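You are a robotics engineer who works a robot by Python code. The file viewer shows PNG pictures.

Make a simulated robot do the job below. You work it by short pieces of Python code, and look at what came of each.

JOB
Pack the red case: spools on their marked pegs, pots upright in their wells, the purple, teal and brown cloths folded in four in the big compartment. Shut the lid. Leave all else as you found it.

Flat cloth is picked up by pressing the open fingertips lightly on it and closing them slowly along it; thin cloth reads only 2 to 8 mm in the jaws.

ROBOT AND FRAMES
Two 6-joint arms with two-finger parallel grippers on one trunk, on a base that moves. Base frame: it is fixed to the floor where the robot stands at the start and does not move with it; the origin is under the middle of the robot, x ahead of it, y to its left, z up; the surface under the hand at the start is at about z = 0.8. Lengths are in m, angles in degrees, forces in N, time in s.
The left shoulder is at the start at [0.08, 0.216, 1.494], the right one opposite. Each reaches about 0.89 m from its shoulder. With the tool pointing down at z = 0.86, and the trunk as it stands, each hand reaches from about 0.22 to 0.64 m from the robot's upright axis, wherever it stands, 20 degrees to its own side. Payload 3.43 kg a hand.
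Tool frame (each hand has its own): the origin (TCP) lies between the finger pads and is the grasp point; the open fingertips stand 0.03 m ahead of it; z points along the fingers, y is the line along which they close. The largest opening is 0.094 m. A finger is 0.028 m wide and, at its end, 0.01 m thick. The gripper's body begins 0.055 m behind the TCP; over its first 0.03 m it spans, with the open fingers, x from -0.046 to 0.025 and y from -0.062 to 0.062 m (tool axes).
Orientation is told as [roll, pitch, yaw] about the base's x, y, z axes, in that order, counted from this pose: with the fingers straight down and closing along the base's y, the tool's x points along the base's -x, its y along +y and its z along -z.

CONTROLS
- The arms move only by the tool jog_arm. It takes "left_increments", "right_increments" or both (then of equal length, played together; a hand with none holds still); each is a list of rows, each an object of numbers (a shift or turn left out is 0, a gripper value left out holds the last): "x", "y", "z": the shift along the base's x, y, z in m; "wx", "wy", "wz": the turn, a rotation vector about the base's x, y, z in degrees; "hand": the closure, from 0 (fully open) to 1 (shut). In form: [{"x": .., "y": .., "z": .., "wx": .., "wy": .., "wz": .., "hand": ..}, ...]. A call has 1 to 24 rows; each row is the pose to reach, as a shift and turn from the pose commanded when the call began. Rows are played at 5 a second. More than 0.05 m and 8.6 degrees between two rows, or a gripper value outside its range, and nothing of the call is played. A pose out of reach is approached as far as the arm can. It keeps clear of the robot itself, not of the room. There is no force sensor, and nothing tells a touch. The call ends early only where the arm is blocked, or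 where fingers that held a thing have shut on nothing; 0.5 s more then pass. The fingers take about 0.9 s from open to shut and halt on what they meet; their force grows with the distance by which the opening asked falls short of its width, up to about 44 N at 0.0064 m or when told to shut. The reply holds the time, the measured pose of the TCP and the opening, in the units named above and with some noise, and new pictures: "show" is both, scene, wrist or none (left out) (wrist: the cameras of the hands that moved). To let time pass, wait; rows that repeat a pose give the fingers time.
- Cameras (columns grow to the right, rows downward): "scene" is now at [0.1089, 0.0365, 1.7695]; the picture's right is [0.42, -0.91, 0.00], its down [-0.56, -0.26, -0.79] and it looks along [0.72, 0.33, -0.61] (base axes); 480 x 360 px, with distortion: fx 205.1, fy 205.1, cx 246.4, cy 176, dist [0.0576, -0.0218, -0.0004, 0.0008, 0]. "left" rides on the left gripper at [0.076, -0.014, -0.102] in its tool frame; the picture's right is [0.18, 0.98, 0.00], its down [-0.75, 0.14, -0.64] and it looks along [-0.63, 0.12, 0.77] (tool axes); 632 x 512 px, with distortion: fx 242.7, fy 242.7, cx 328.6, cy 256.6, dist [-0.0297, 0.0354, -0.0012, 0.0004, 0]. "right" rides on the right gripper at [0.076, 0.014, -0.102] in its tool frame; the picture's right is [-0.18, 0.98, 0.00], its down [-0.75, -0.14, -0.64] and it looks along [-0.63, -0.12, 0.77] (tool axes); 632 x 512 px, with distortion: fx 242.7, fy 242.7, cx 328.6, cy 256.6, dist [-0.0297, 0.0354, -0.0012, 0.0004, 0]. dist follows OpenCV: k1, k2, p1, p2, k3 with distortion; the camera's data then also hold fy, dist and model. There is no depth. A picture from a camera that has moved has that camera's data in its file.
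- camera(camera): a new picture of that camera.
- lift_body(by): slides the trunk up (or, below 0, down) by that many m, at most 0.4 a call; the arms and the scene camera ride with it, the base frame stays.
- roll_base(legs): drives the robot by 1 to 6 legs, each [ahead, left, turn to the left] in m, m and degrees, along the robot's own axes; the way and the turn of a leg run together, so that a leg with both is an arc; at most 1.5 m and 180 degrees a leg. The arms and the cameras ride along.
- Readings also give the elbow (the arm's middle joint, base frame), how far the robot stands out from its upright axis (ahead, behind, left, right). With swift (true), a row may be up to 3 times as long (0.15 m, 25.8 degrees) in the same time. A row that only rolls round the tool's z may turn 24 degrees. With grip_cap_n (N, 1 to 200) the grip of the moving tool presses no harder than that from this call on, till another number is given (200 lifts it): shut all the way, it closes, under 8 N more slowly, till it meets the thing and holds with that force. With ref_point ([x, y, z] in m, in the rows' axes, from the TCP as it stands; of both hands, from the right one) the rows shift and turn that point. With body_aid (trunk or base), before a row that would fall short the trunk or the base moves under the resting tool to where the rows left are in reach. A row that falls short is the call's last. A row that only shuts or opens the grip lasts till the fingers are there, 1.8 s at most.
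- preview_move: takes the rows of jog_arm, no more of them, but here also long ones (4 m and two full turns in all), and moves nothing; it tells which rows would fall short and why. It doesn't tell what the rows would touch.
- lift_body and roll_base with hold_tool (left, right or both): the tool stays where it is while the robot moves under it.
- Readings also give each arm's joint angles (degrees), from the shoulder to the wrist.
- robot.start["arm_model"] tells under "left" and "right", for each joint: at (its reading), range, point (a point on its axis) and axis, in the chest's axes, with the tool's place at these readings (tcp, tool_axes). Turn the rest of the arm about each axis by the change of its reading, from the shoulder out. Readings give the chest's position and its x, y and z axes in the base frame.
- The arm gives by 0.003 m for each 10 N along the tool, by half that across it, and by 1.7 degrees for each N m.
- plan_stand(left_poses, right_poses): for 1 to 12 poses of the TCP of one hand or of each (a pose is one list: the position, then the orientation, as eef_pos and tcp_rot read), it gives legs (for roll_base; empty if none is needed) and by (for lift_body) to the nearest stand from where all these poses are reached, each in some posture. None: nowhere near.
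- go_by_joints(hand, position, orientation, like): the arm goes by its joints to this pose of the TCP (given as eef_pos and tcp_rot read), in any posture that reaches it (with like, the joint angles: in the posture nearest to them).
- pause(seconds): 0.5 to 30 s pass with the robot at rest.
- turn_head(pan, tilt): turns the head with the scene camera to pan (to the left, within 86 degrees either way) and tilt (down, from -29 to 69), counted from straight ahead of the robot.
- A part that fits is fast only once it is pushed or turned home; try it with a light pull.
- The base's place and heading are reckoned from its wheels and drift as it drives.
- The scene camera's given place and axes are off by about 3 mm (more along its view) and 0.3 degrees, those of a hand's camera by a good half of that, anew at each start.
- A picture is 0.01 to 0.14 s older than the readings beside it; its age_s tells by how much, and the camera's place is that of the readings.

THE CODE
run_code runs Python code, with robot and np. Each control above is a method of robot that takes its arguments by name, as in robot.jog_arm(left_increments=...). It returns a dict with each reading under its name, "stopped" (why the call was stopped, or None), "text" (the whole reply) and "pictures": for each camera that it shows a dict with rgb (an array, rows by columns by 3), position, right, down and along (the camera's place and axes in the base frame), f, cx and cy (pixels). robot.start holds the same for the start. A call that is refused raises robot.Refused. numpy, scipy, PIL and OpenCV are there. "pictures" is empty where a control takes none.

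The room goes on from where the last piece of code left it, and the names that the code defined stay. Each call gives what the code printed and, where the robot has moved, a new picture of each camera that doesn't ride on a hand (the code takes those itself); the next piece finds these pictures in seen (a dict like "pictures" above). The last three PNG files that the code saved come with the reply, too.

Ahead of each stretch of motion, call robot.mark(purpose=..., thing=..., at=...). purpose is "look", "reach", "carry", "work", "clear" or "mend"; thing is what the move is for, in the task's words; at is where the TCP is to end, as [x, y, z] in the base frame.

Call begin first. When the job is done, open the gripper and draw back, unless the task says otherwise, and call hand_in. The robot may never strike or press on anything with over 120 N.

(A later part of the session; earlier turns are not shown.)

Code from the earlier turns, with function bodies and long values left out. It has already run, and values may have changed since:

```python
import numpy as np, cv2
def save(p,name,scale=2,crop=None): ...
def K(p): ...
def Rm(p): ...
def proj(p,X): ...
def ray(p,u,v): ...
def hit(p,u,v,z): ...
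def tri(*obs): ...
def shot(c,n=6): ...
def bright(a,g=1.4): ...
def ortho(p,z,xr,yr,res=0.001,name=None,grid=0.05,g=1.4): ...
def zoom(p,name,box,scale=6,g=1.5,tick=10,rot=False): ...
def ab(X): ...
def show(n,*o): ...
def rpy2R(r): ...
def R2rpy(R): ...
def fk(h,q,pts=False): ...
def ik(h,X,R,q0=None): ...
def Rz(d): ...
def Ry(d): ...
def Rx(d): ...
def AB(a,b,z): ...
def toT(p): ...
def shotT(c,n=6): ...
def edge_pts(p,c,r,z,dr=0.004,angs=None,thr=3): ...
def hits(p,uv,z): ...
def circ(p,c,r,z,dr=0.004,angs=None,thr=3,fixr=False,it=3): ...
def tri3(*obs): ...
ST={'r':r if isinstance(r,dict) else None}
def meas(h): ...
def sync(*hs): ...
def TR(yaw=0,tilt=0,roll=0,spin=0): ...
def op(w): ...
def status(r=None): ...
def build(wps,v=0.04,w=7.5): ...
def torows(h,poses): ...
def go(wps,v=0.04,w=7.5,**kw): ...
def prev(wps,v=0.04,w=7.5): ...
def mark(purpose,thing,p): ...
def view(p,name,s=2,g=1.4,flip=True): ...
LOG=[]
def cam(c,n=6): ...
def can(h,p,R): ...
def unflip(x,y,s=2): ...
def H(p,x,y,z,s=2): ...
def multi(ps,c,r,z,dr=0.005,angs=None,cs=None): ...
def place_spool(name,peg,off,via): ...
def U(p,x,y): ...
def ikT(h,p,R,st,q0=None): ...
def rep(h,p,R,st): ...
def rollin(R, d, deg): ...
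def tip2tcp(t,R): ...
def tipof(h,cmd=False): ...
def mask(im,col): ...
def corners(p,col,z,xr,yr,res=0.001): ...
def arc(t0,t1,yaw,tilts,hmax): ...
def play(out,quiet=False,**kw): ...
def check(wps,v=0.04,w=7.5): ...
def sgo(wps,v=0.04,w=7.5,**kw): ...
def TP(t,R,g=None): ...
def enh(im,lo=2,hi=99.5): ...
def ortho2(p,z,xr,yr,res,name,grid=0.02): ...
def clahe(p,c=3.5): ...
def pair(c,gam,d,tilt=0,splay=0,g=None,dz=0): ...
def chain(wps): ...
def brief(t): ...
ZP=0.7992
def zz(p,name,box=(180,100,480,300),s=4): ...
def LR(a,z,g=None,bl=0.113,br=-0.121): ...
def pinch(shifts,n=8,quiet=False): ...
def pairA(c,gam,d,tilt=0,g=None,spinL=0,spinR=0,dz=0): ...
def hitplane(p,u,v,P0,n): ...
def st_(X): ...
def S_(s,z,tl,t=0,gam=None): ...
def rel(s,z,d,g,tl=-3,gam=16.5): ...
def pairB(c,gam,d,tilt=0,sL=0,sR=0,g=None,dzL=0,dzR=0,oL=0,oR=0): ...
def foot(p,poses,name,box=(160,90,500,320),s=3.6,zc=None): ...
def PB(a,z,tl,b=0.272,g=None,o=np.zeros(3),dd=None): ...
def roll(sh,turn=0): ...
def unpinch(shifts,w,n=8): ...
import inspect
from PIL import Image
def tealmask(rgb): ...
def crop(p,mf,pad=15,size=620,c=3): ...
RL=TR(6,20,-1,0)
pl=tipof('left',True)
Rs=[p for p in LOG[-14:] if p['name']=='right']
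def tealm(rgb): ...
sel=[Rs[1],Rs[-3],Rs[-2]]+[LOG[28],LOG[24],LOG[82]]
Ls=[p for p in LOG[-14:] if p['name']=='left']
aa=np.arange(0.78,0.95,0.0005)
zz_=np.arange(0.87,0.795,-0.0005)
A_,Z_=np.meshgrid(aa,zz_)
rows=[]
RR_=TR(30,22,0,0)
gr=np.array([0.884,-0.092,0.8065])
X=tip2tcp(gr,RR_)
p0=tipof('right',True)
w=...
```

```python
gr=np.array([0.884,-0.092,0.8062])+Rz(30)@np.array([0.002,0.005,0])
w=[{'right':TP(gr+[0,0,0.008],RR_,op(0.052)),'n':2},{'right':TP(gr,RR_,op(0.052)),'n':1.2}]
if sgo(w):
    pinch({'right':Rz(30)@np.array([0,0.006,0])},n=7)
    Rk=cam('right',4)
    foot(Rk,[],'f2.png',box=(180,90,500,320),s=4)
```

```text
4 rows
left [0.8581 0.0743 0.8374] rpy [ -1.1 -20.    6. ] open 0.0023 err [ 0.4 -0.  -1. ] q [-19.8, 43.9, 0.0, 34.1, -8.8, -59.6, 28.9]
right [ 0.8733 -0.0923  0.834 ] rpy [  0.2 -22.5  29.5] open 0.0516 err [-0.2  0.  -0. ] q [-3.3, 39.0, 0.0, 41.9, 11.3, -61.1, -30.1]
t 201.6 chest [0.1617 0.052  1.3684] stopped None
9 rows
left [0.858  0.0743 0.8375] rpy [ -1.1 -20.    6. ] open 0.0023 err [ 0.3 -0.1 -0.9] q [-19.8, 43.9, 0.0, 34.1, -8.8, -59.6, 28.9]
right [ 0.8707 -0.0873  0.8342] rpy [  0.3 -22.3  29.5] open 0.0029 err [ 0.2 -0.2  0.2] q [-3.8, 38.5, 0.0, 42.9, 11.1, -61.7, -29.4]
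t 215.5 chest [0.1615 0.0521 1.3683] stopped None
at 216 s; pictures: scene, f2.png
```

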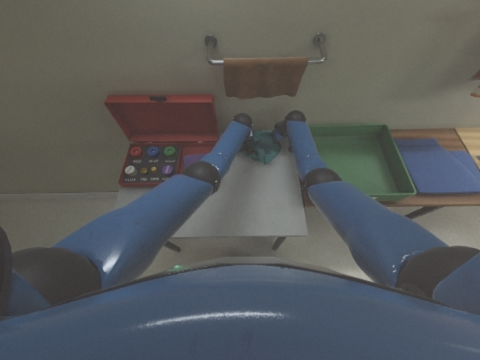

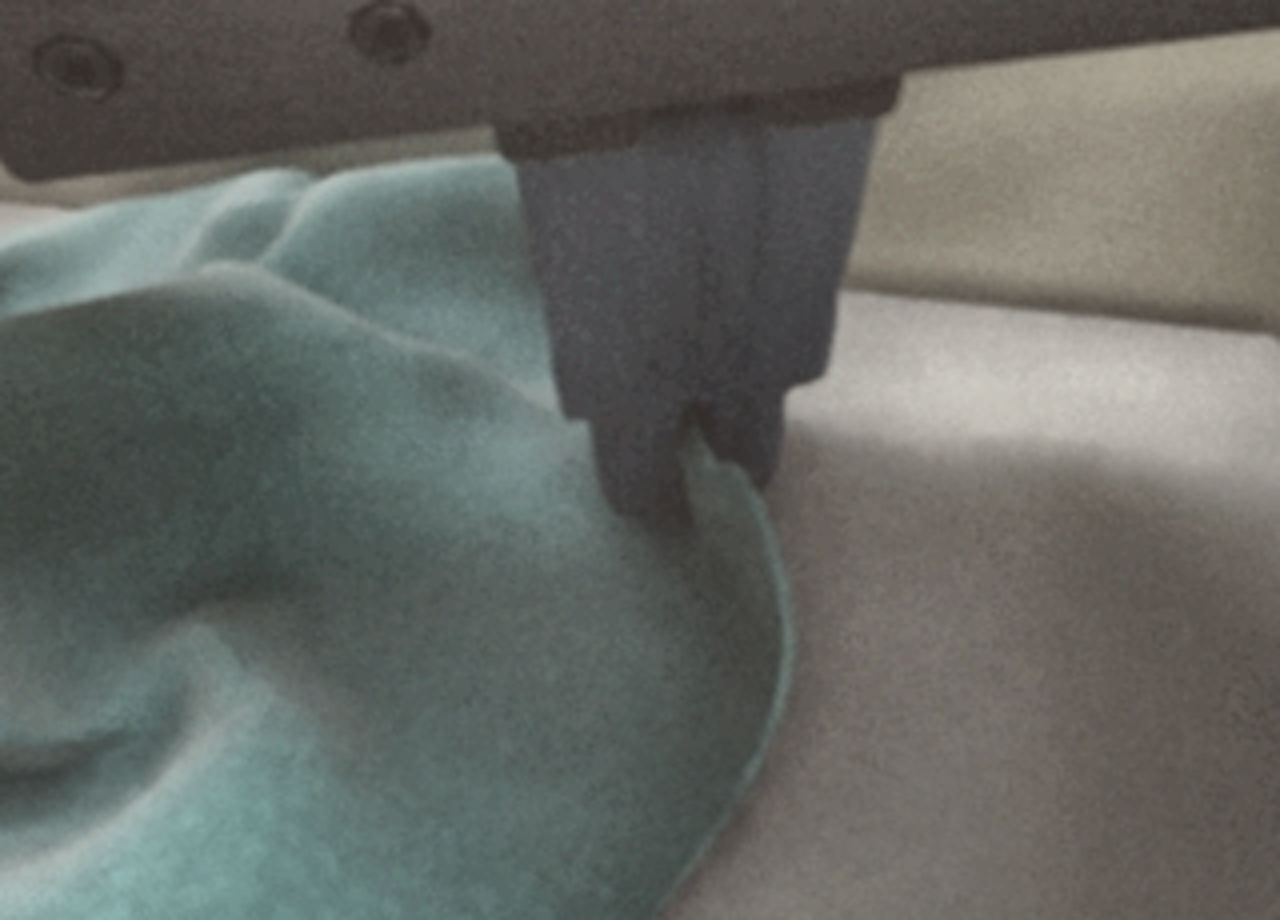

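```python
mark('work','teal cloth: lift it so that it hangs open',[0.60,0.0,1.09])
w=[{'left':TP([0.845,0.076,0.845],TR(5,21,-1,0)),'right':TP([0.853,-0.083,0.845],TR(24,22,0,0))},
   {'left':TP([0.75,0.08,0.905],TR(2,24,-1,0)),'right':TP([0.753,-0.084,0.905],TR(13,24,0,0))},
   {'left':TP([0.60,0.083,0.945],TR(0,27,-1,0)),'right':TP([0.60,-0.083,0.945],TR(5,27,0,0))}]
if sgo(w,v=0.035):
    ST['r']=robot.lift_body(by=0.12); sync(); status()
    Lk=cam('left',4);Rk=cam('right',4);Sk=cam('scene',4)
    view(Lk,'L.png');view(Rk,'R.png'); zoom(clahe(Sk,2),'Sz.png',(190,120,330,260),7,1.2,10)
```

```text
10 rows
left [0.5856 0.0834 0.9718] rpy [ -1.3 -27.    0.2] open 0.0023 err [-0.8 -0.1  0.1] q [-35.6, -1.7, 0.0, 126.1, -14.6, -100.9, 29.7]
right [ 0.5851 -0.0836  0.9715] rpy [  0.5 -27.4   4.8] open 0.0029 err [-1.3  0.6 -0.2] q [-15.7, -9.4, 0.0, 133.8, -4.6, -97.4, 9.1]
t 218.0 chest [0.1609 0.0521 1.3683] stopped None
left [0.586  0.0833 1.0908] rpy [ -1.3 -26.9   0.2] open 0.0023 err [0. 0. 0.] q [-35.6, -1.7, 0.0, 125.9, -14.6, -100.9, 29.8]
right [ 0.585  -0.0835  1.0906] rpy [  0.4 -27.2   4.8] open 0.0029 err [0. 0. 0.] q [-15.8, -9.5, 0.0, 133.7, -4.6, -97.3, 9.2]
t 220.0 chest [0.1612 0.0521 1.4885] stopped None
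at 220 s; pictures: scene, L.png, R.png, Sz.png
```

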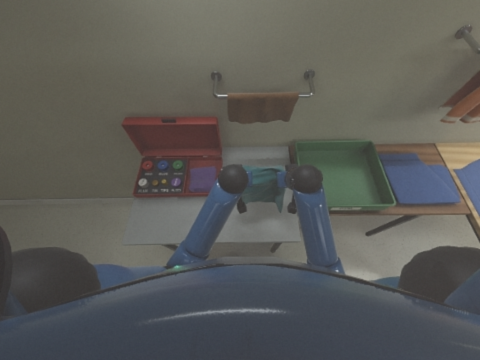

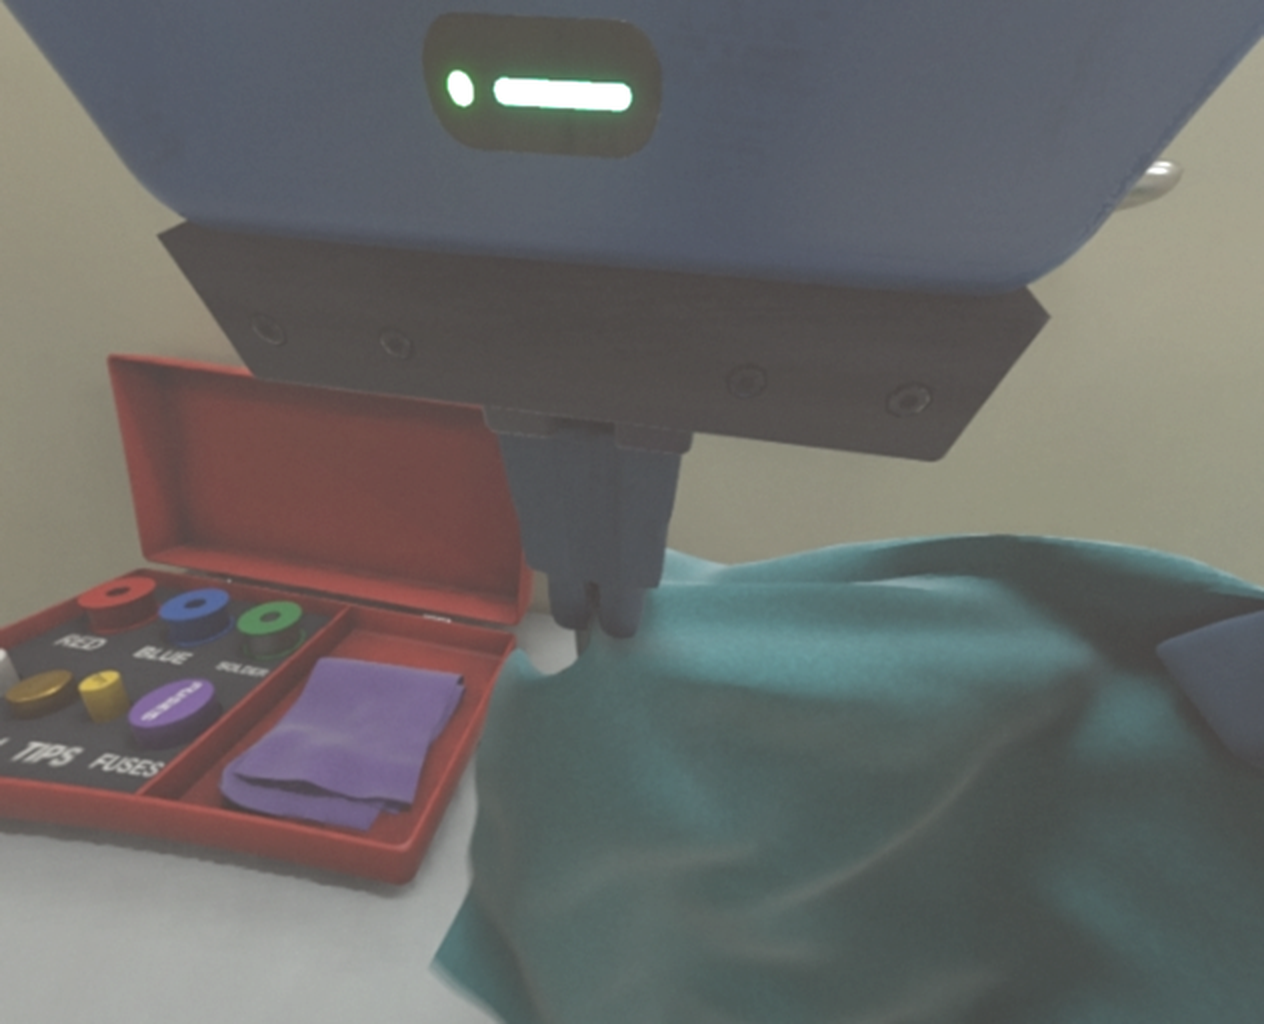

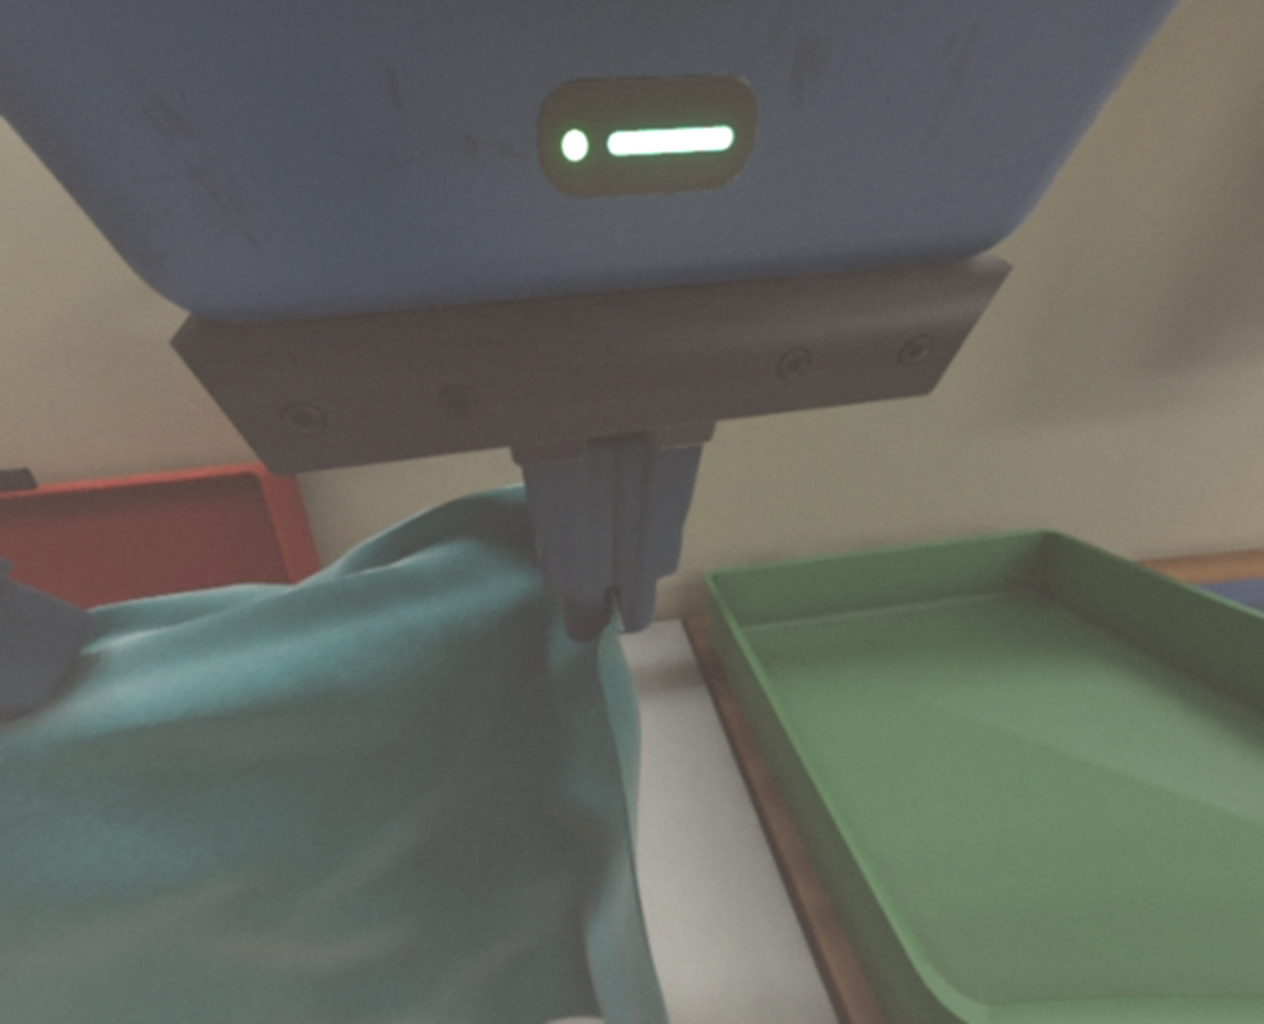

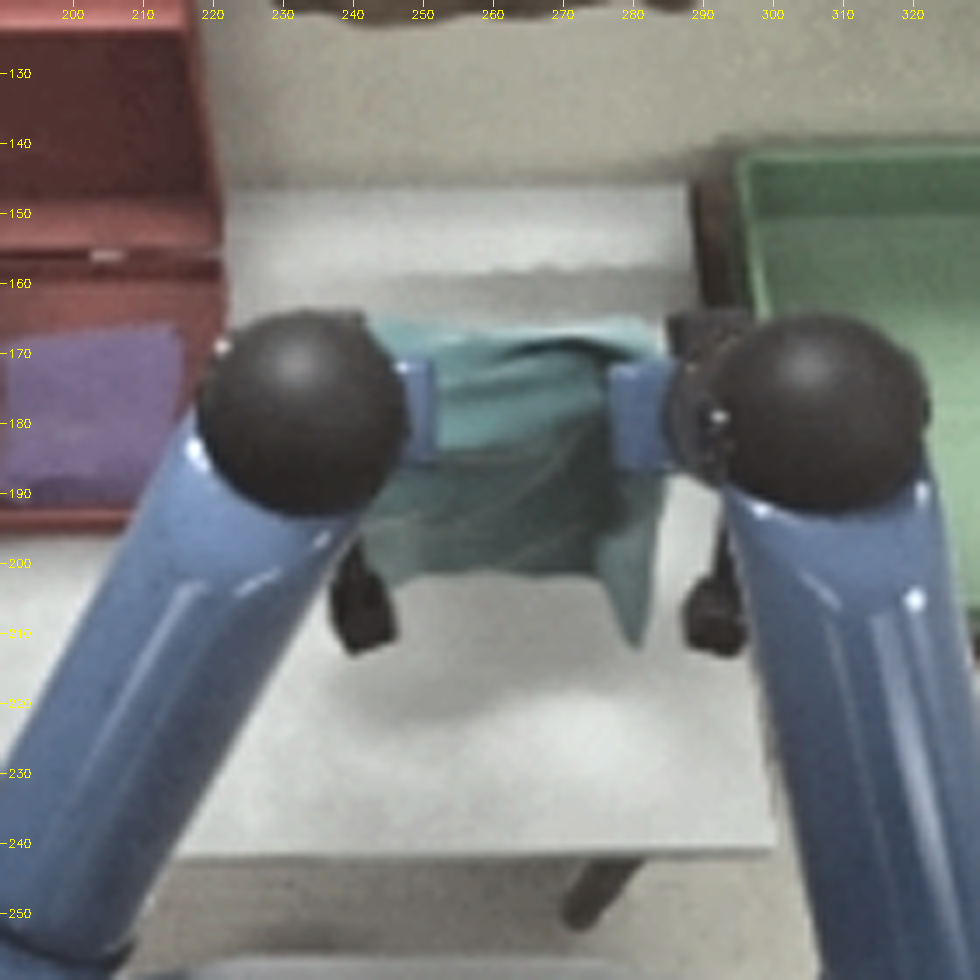

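```python
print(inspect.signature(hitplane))
print(tri((Sk,281,212),(Lk,*[ (1264-1264)/2+0, 0]))) if False else None
for a in [0.54,0.56,0.58,0.60]:
    out=[]
    for u,v in [(260,201.5),(281,212),(244,203)]:
        dd=ray(Sk,u,v); out.append((Sk['position']+dd*(a-Sk['position'][0])/dd[0]).round(3))
    print(a,out)
print(tri((Rk,(1264-575)/2,(1024-1018)/2),(Sk,274,202)))
print('left corner',[ (Lk['position']+ray(Lk,(1264-432)/2,(1024-965)/2)*s).round(3) for s in (0.2,0.23,0.26,0.29)])
```

```text
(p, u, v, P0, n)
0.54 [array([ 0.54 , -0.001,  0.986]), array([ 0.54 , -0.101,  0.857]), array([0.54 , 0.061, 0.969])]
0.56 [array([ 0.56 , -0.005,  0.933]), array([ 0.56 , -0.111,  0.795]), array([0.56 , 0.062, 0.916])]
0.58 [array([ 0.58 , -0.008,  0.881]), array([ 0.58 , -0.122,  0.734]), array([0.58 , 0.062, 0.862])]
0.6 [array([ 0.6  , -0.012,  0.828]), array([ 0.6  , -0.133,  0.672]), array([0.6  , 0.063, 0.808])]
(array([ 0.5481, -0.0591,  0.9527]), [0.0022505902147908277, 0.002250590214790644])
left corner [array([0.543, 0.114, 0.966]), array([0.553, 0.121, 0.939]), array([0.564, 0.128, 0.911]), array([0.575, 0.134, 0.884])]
at 220 s; pictures: none, as the robot has not moved
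```

```python
def PA(a,z,tl,dd=0.088,b=0.0,g=None,yl=0,yr=3): return {'left':TP([a,b+dd,z],TR(yl,tl,0,0),g),'right':TP([a,b-dd,z],TR(yr,tl,0,0),g)}
mark('work','teal cloth: spread it on the table',[0.705,0.0,0.845])
w=[PA(0.555,1.01,24,0.086),PA(0.555,0.972,20),PA(0.605,0.925,16),PA(0.66,0.87,12),PA(0.712,0.824,10),]
print(check(w,v=0.03))
if sgo(w,v=0.03):
    Lk=cam('left',4);Rk=cam('right',4);Sk=cam('scene',4)
    view(Lk,'L.png');view(Rk,'R.png'); zoom(clahe(Sk,2),'Sz.png',(190,120,330,260),7,1.2,10)
```

```text
True
11 rows
left [0.7085 0.0871 0.8536] rpy [ -0.4 -10.   -0.1] open 0.0023 err [ 1.7 -0.9  0.1] q [-22.6, 21.1, 0.0, 55.8, -3.7, -67.6, 23.6]
right [ 0.708  -0.0864  0.8541] rpy [  0.2 -10.1   3.2] open 0.0026 err [1.2 1.9 0.6] q [-9.9, 15.0, 0.0, 65.0, -1.1, -69.9, 6.9]
t 223.0 chest [0.163  0.0521 1.4885] stopped None
at 223 s; pictures: scene, L.png, R.png, Sz.png
```

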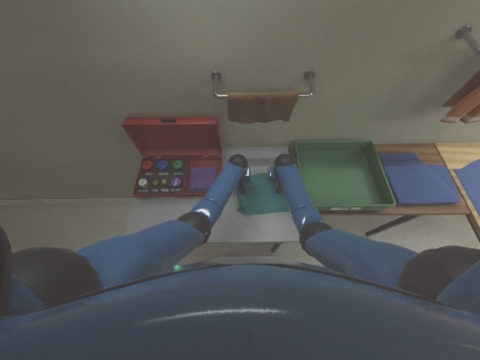

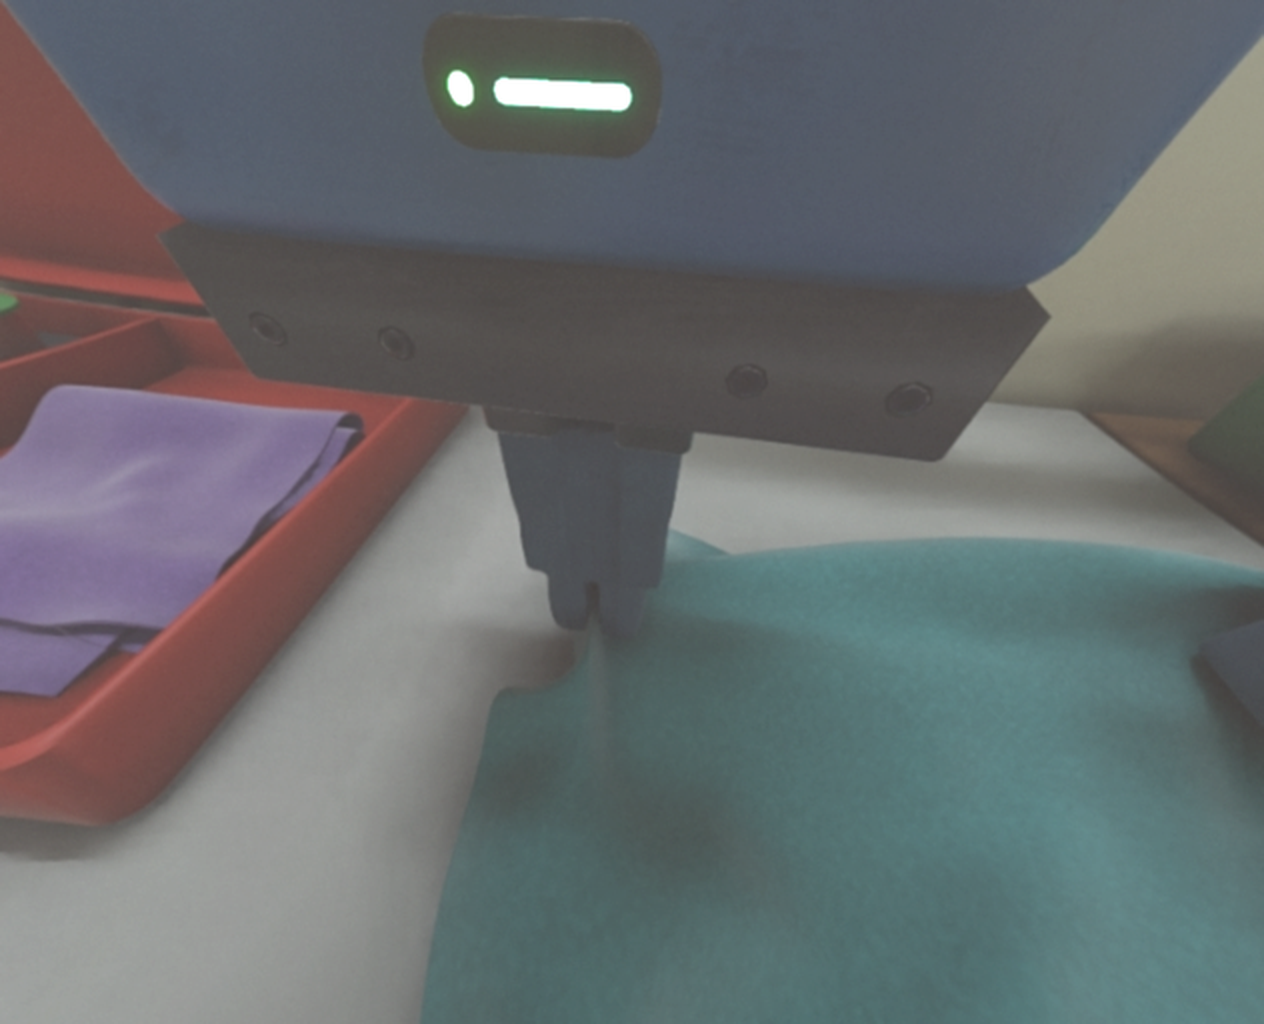

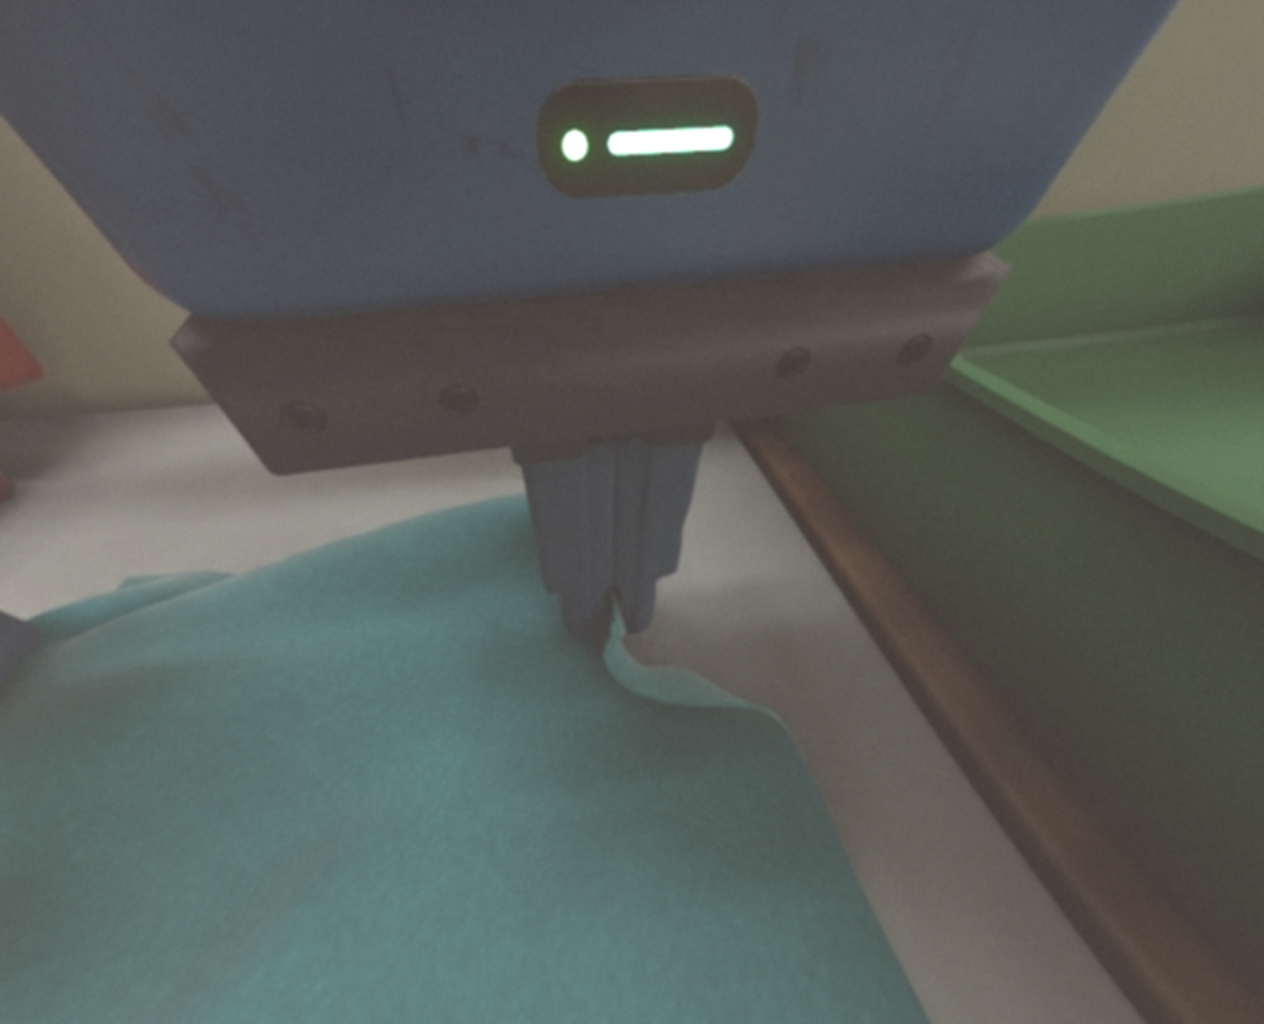

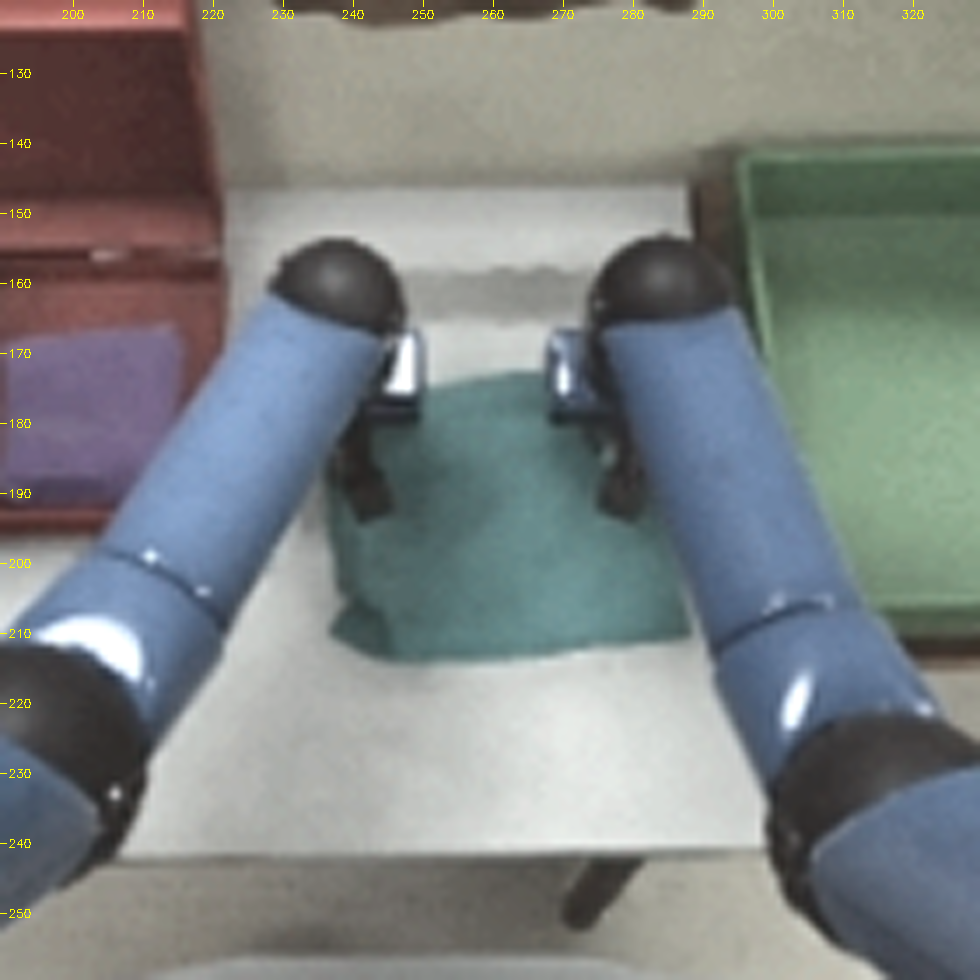

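```python
Sk=cam('scene',16)
ortho2(Sk,0.804,(0.50,0.80),(-0.17,0.17),0.0003,'oS.png')
zoom(clahe(Sk,2),'Sz.png',(228,190,268,225),24,1.2,5)
```

```text
at 223 s; pictures: oS.png, Sz.png
```

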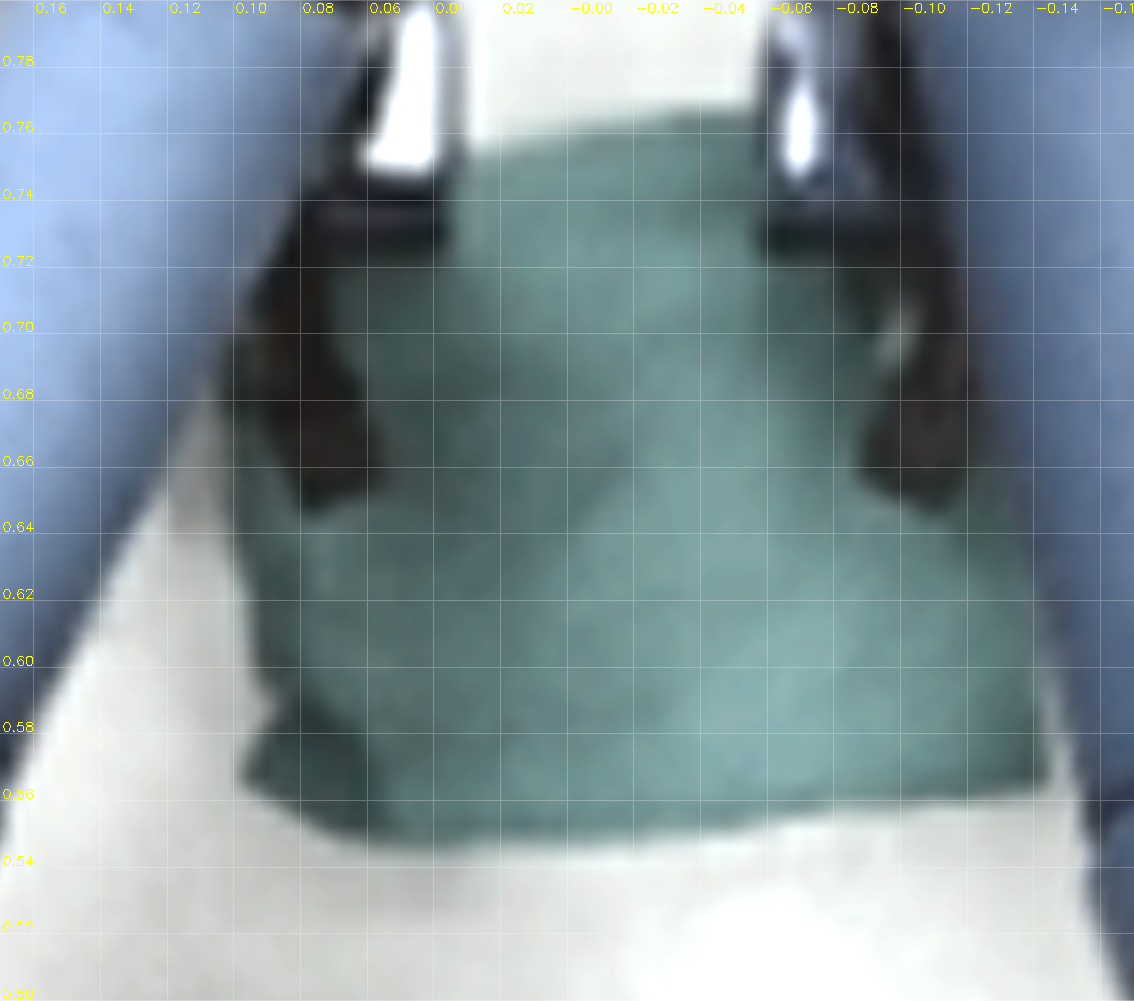

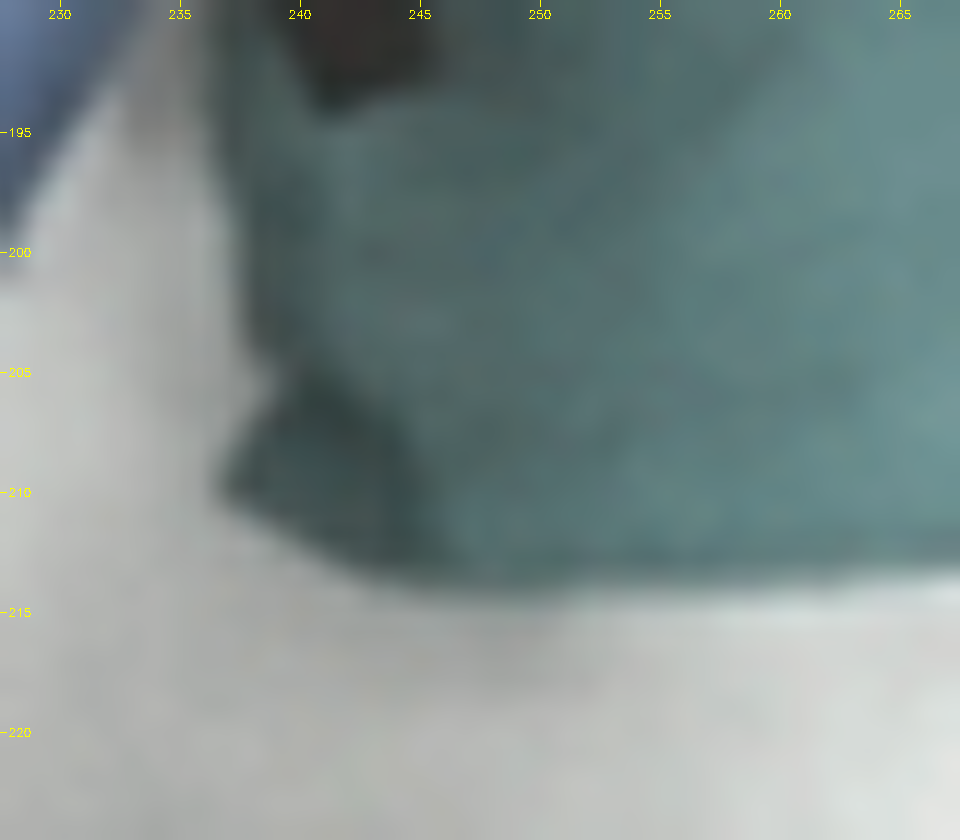

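```python
mark('reach','teal cloth: its two near corners',[0.58,0.0,0.90])
def PBw(aL,bL,aR,bR,z,tl=0,g=None,yl=0,yr=0,sp=90,s=0): return {'left':TP([aL,bL,z],TR(yl,tl,-s,-sp),g),'right':TP([aR,bR,z],TR(yr,tl,s,sp),g)}
w=[dict(PA(0.715,0.819,9,0.088,g=op(0.016)),n=1.5),dict(PA(0.713,0.826,8,0.089,g=op(0.034)),n=1.5),dict(PA(0.70,0.87,6,0.092,g=op(0.044)),n=1.5),
   PBw(0.64,0.095,0.64,-0.11,0.885,3,op(0.044),sp=45),PBw(0.585,0.085,0.585,-0.122,0.865,0,op(0.044))]
if sgo(w,w=8.3):
    Lk=cam('left',6);Rk=cam('right',6);Sk=cam('scene',4)
    view(Lk,'L.png');view(Rk,'R.png'); ortho2(Lk,0.804,(0.50,0.70),(-0.05,0.17),0.0002,'oL.png')
```

```text
16 rows
left [0.5855 0.0854 0.8951] rpy [  0.2   0.  -90. ] open 0.0444 err [0.5 0.4 0.1] q [-28.0, 5.3, 0.0, 85.9, -0.1, -90.9, -62.0]
right [ 0.586  -0.1228  0.8958] rpy [-0.2  0.1 89.8] open 0.0438 err [ 1.  -0.8  0.8] q [-6.8, -1.6, 0.0, 93.8, -0.1, -92.0, -83.0]
t 226.9 chest [0.1618 0.0521 1.4885] stopped None
at 227 s; pictures: scene, L.png, R.png, oL.png
```

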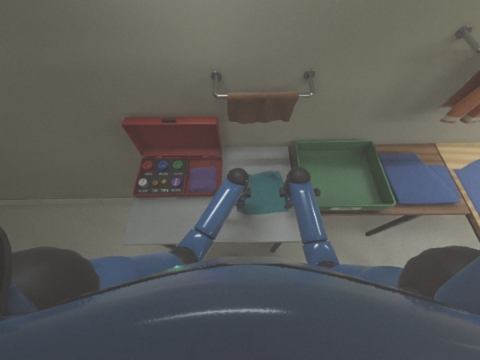

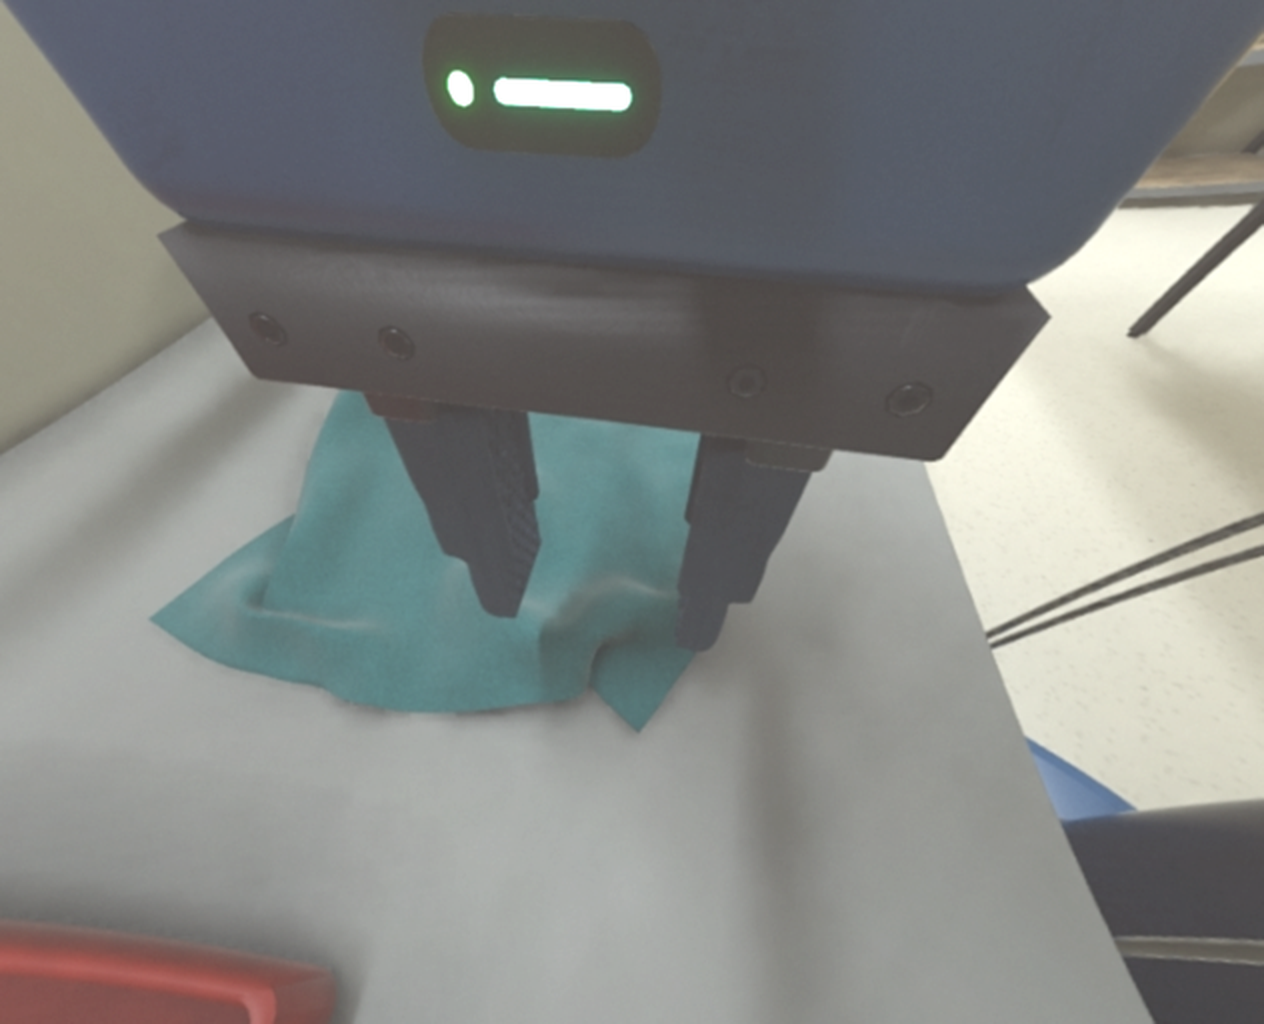

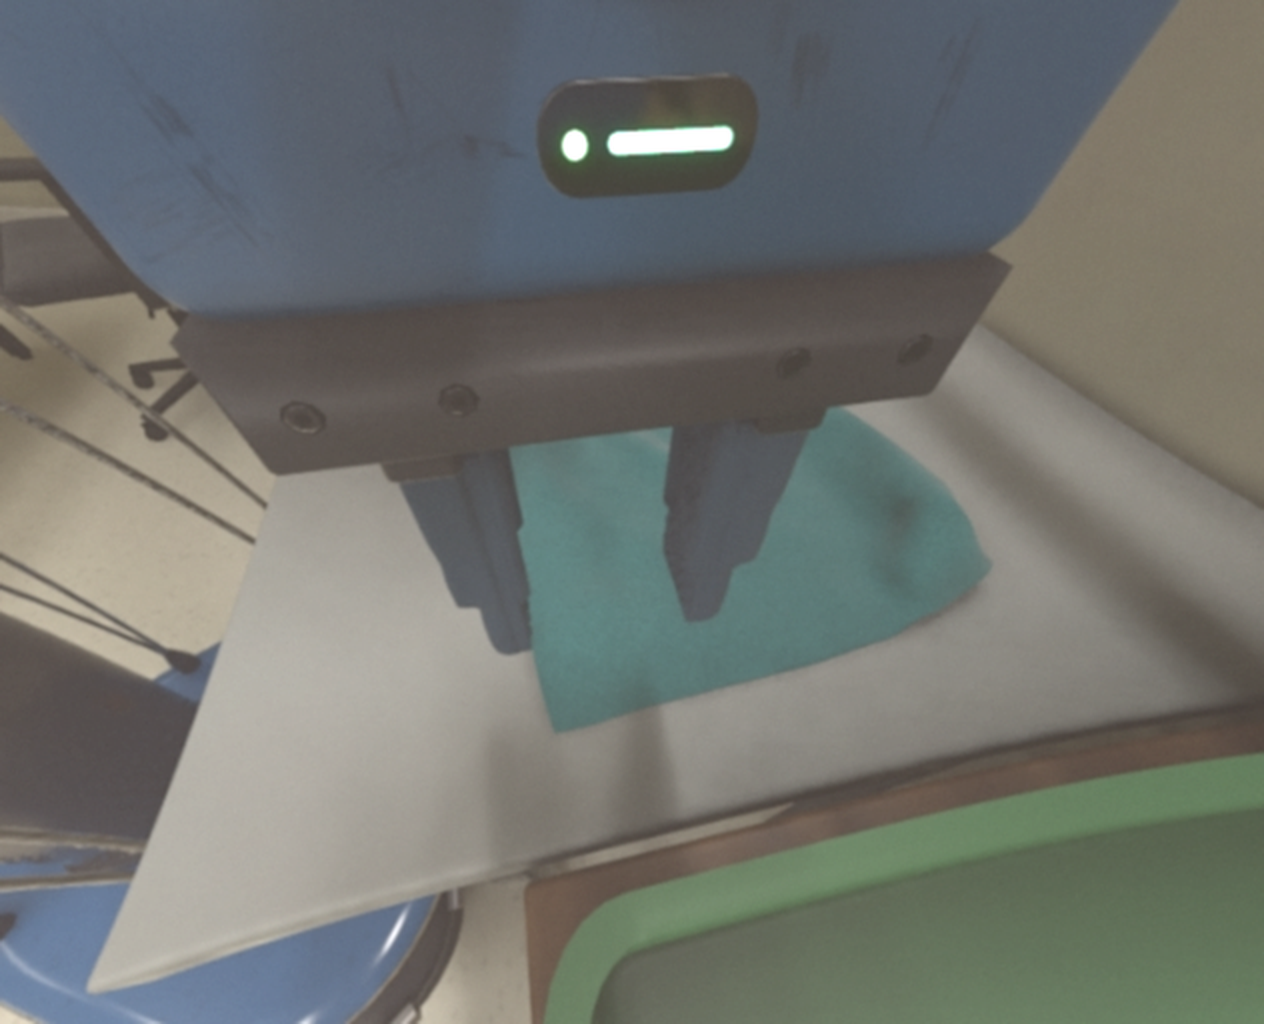

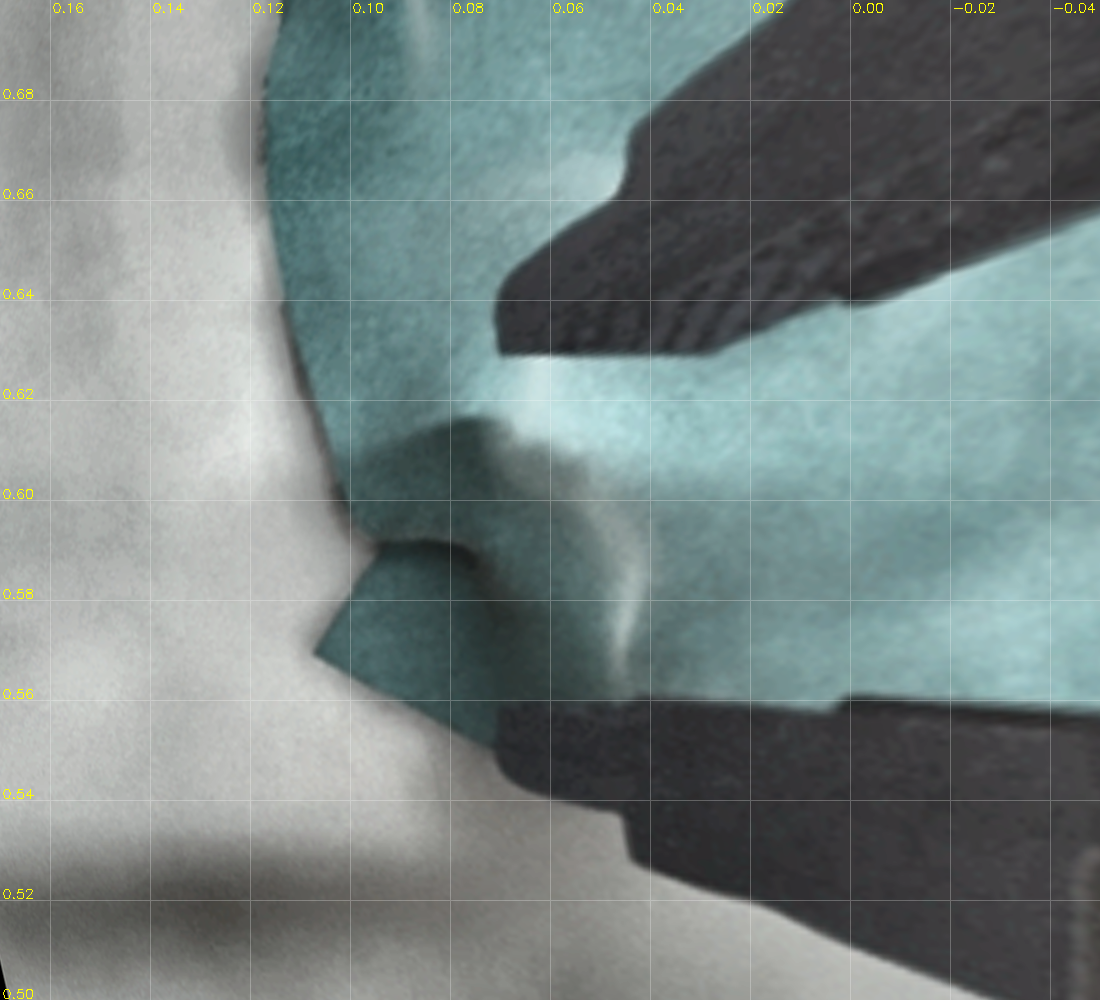

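```python
CL=H(Lk,639,731,0.8045); print(CL,H(Lk,695,655,0.8045),H(Lk,595,690,0.8045),H(Lk,151,618,0.8045))
CR=H(Rk,556,732,0.803); print(CR,H(Rk,533,650,0.803),H(Rk,720,690,0.803),H(Rk,990,566,0.806))
yl,yr=-24,4
def corner_tcp(C,yaw,side,w=0.043,ins=0.008,v=0.010): return np.array([*(C[:2]+(Rz(yaw)@np.array([v,-side*(ins+w/2),0]))[:2]),ZP])
gl=corner_tcp(CL,yl,1,v=0.009); gr=corner_tcp(CR,yr,-1); RL=TR(yl); RR_=TR(yr); print(gl,gr)
foot(Lk,[(tip2tcp(gl,RL),RL,0.043)],'f1.png',box=(230,110,420,250),s=6,zc=0.8045)
foot(Rk,[(tip2tcp(gr,RR_),RR_,0.043)],'f2.png',box=(250,110,440,250),s=6,zc=0.803)
```

```text
[0.569  0.107  0.8045] [0.5504 0.0732 0.8045] [0.5883 0.095  0.8045] [0.7854 0.0993 0.8045]
[ 0.5625 -0.1439  0.803 ] [ 0.557  -0.1094  0.803 ] [ 0.6293 -0.1403  0.803 ] [ 0.7746 -0.1092  0.806 ]
[0.5652 0.0764 0.7992] [ 0.5705 -0.1138  0.7992]
at 227 s; pictures: f1.png, f2.png
```

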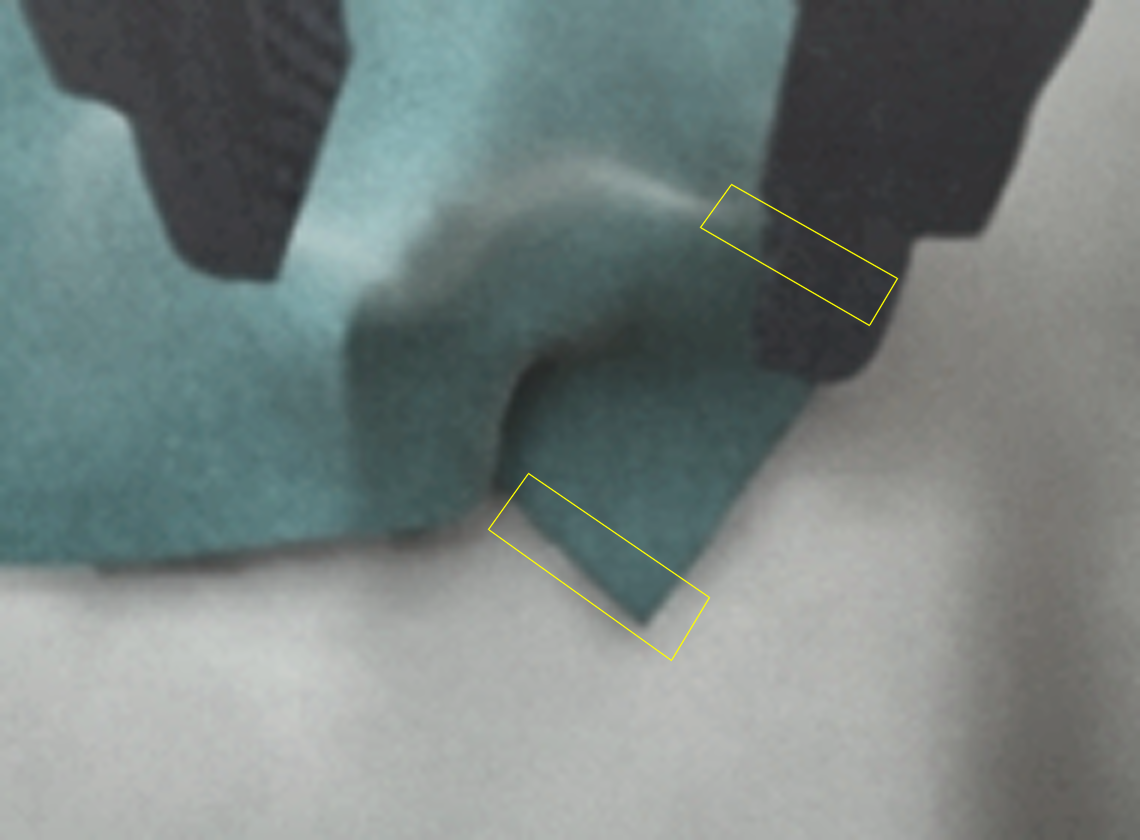

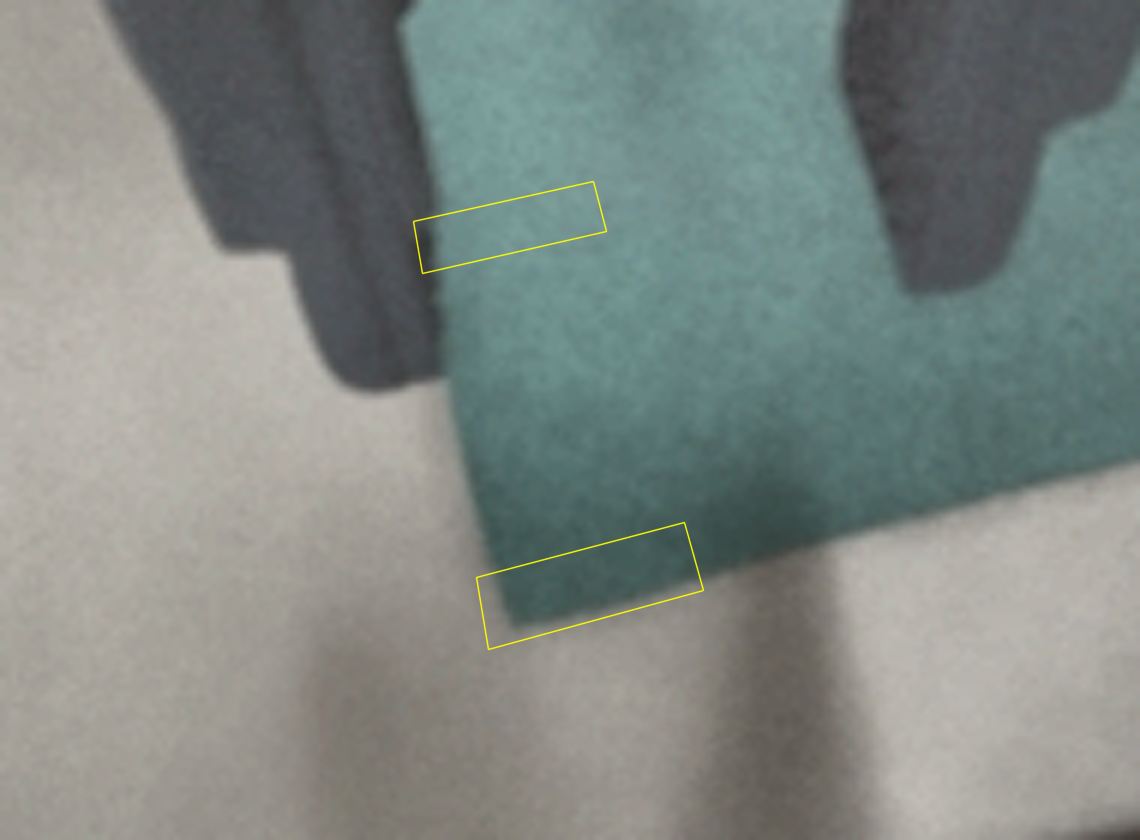

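```python
yl=-26; RL=TR(yl); gl=corner_tcp(CL,yl,1,ins=0.009,v=0.0075); gr=corner_tcp(CR,yr,-1,ins=0.009,v=0.0095)
mark('reach','teal cloth: its two near corners',tip2tcp(gl,RL))
w=[{'left':TP(gl+[0.006,0.003,0.048],TR(-52),op(0.043)),'right':TP(gr+[0.006,-0.003,0.048],TR(42),op(0.043))},
   {'left':TP(gl+[0,0,0.022],RL,op(0.043)),'right':TP(gr+[0,0,0.022],RR_,op(0.043))},
   {'left':TP(gl+[0,0,0.006],RL),'right':TP(gr+[0,0,0.006],RR_),'n':1.5},{'left':TP(gl,RL),'right':TP(gr,RR_),'n':1.5}]
if sgo(w,w=8.4):
    pinch({'left':Rz(yl)@np.array([0,-0.0145,0]),'right':Rz(yr)@np.array([0,0.0145,0])})
    Lk=cam('left',4);Rk=cam('right',4)
    foot(Lk,[],'f1.png',box=(180,60,500,290),s=4); foot(Rk,[],'f2.png',box=(180,60,500,290),s=4)
```

```text
14 rows
left [0.5636 0.0763 0.8319] rpy [ -0.1  -0.3 -25.8] open 0.0403 err [1.2 0.  2.7] q [-30.7, 5.0, 0.0, 74.5, 0.0, -79.3, 4.9]
right [ 0.5715 -0.1135  0.8314] rpy [-0.1  0.   4. ] open 0.0409 err [ 1.6 -0.7  2.2] q [-8.7, -1.5, 0.0, 82.0, -0.1, -80.5, 4.7]
t 230.7 chest [0.1608 0.0521 1.4885] stopped None
10 rows
left [0.5578 0.0637 0.8324] rpy [  0.2  -0.1 -25.7] open 0.007 err [1.8 0.4 3.2] q [-32.9, 5.4, 0.0, 74.1, -0.3, -79.5, 7.2]
right [ 0.5694 -0.0988  0.8314] rpy [-0.3 -0.3  3.7] open 0.0026 err [ 0.5 -0.5  2.2] q [-11.4, -1.6, 0.0, 82.0, -0.4, -80.3, 7.7]
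t 234.0 chest [0.1606 0.0522 1.4886] stopped None
at 234 s; pictures: scene, f1.png, f2.png
```

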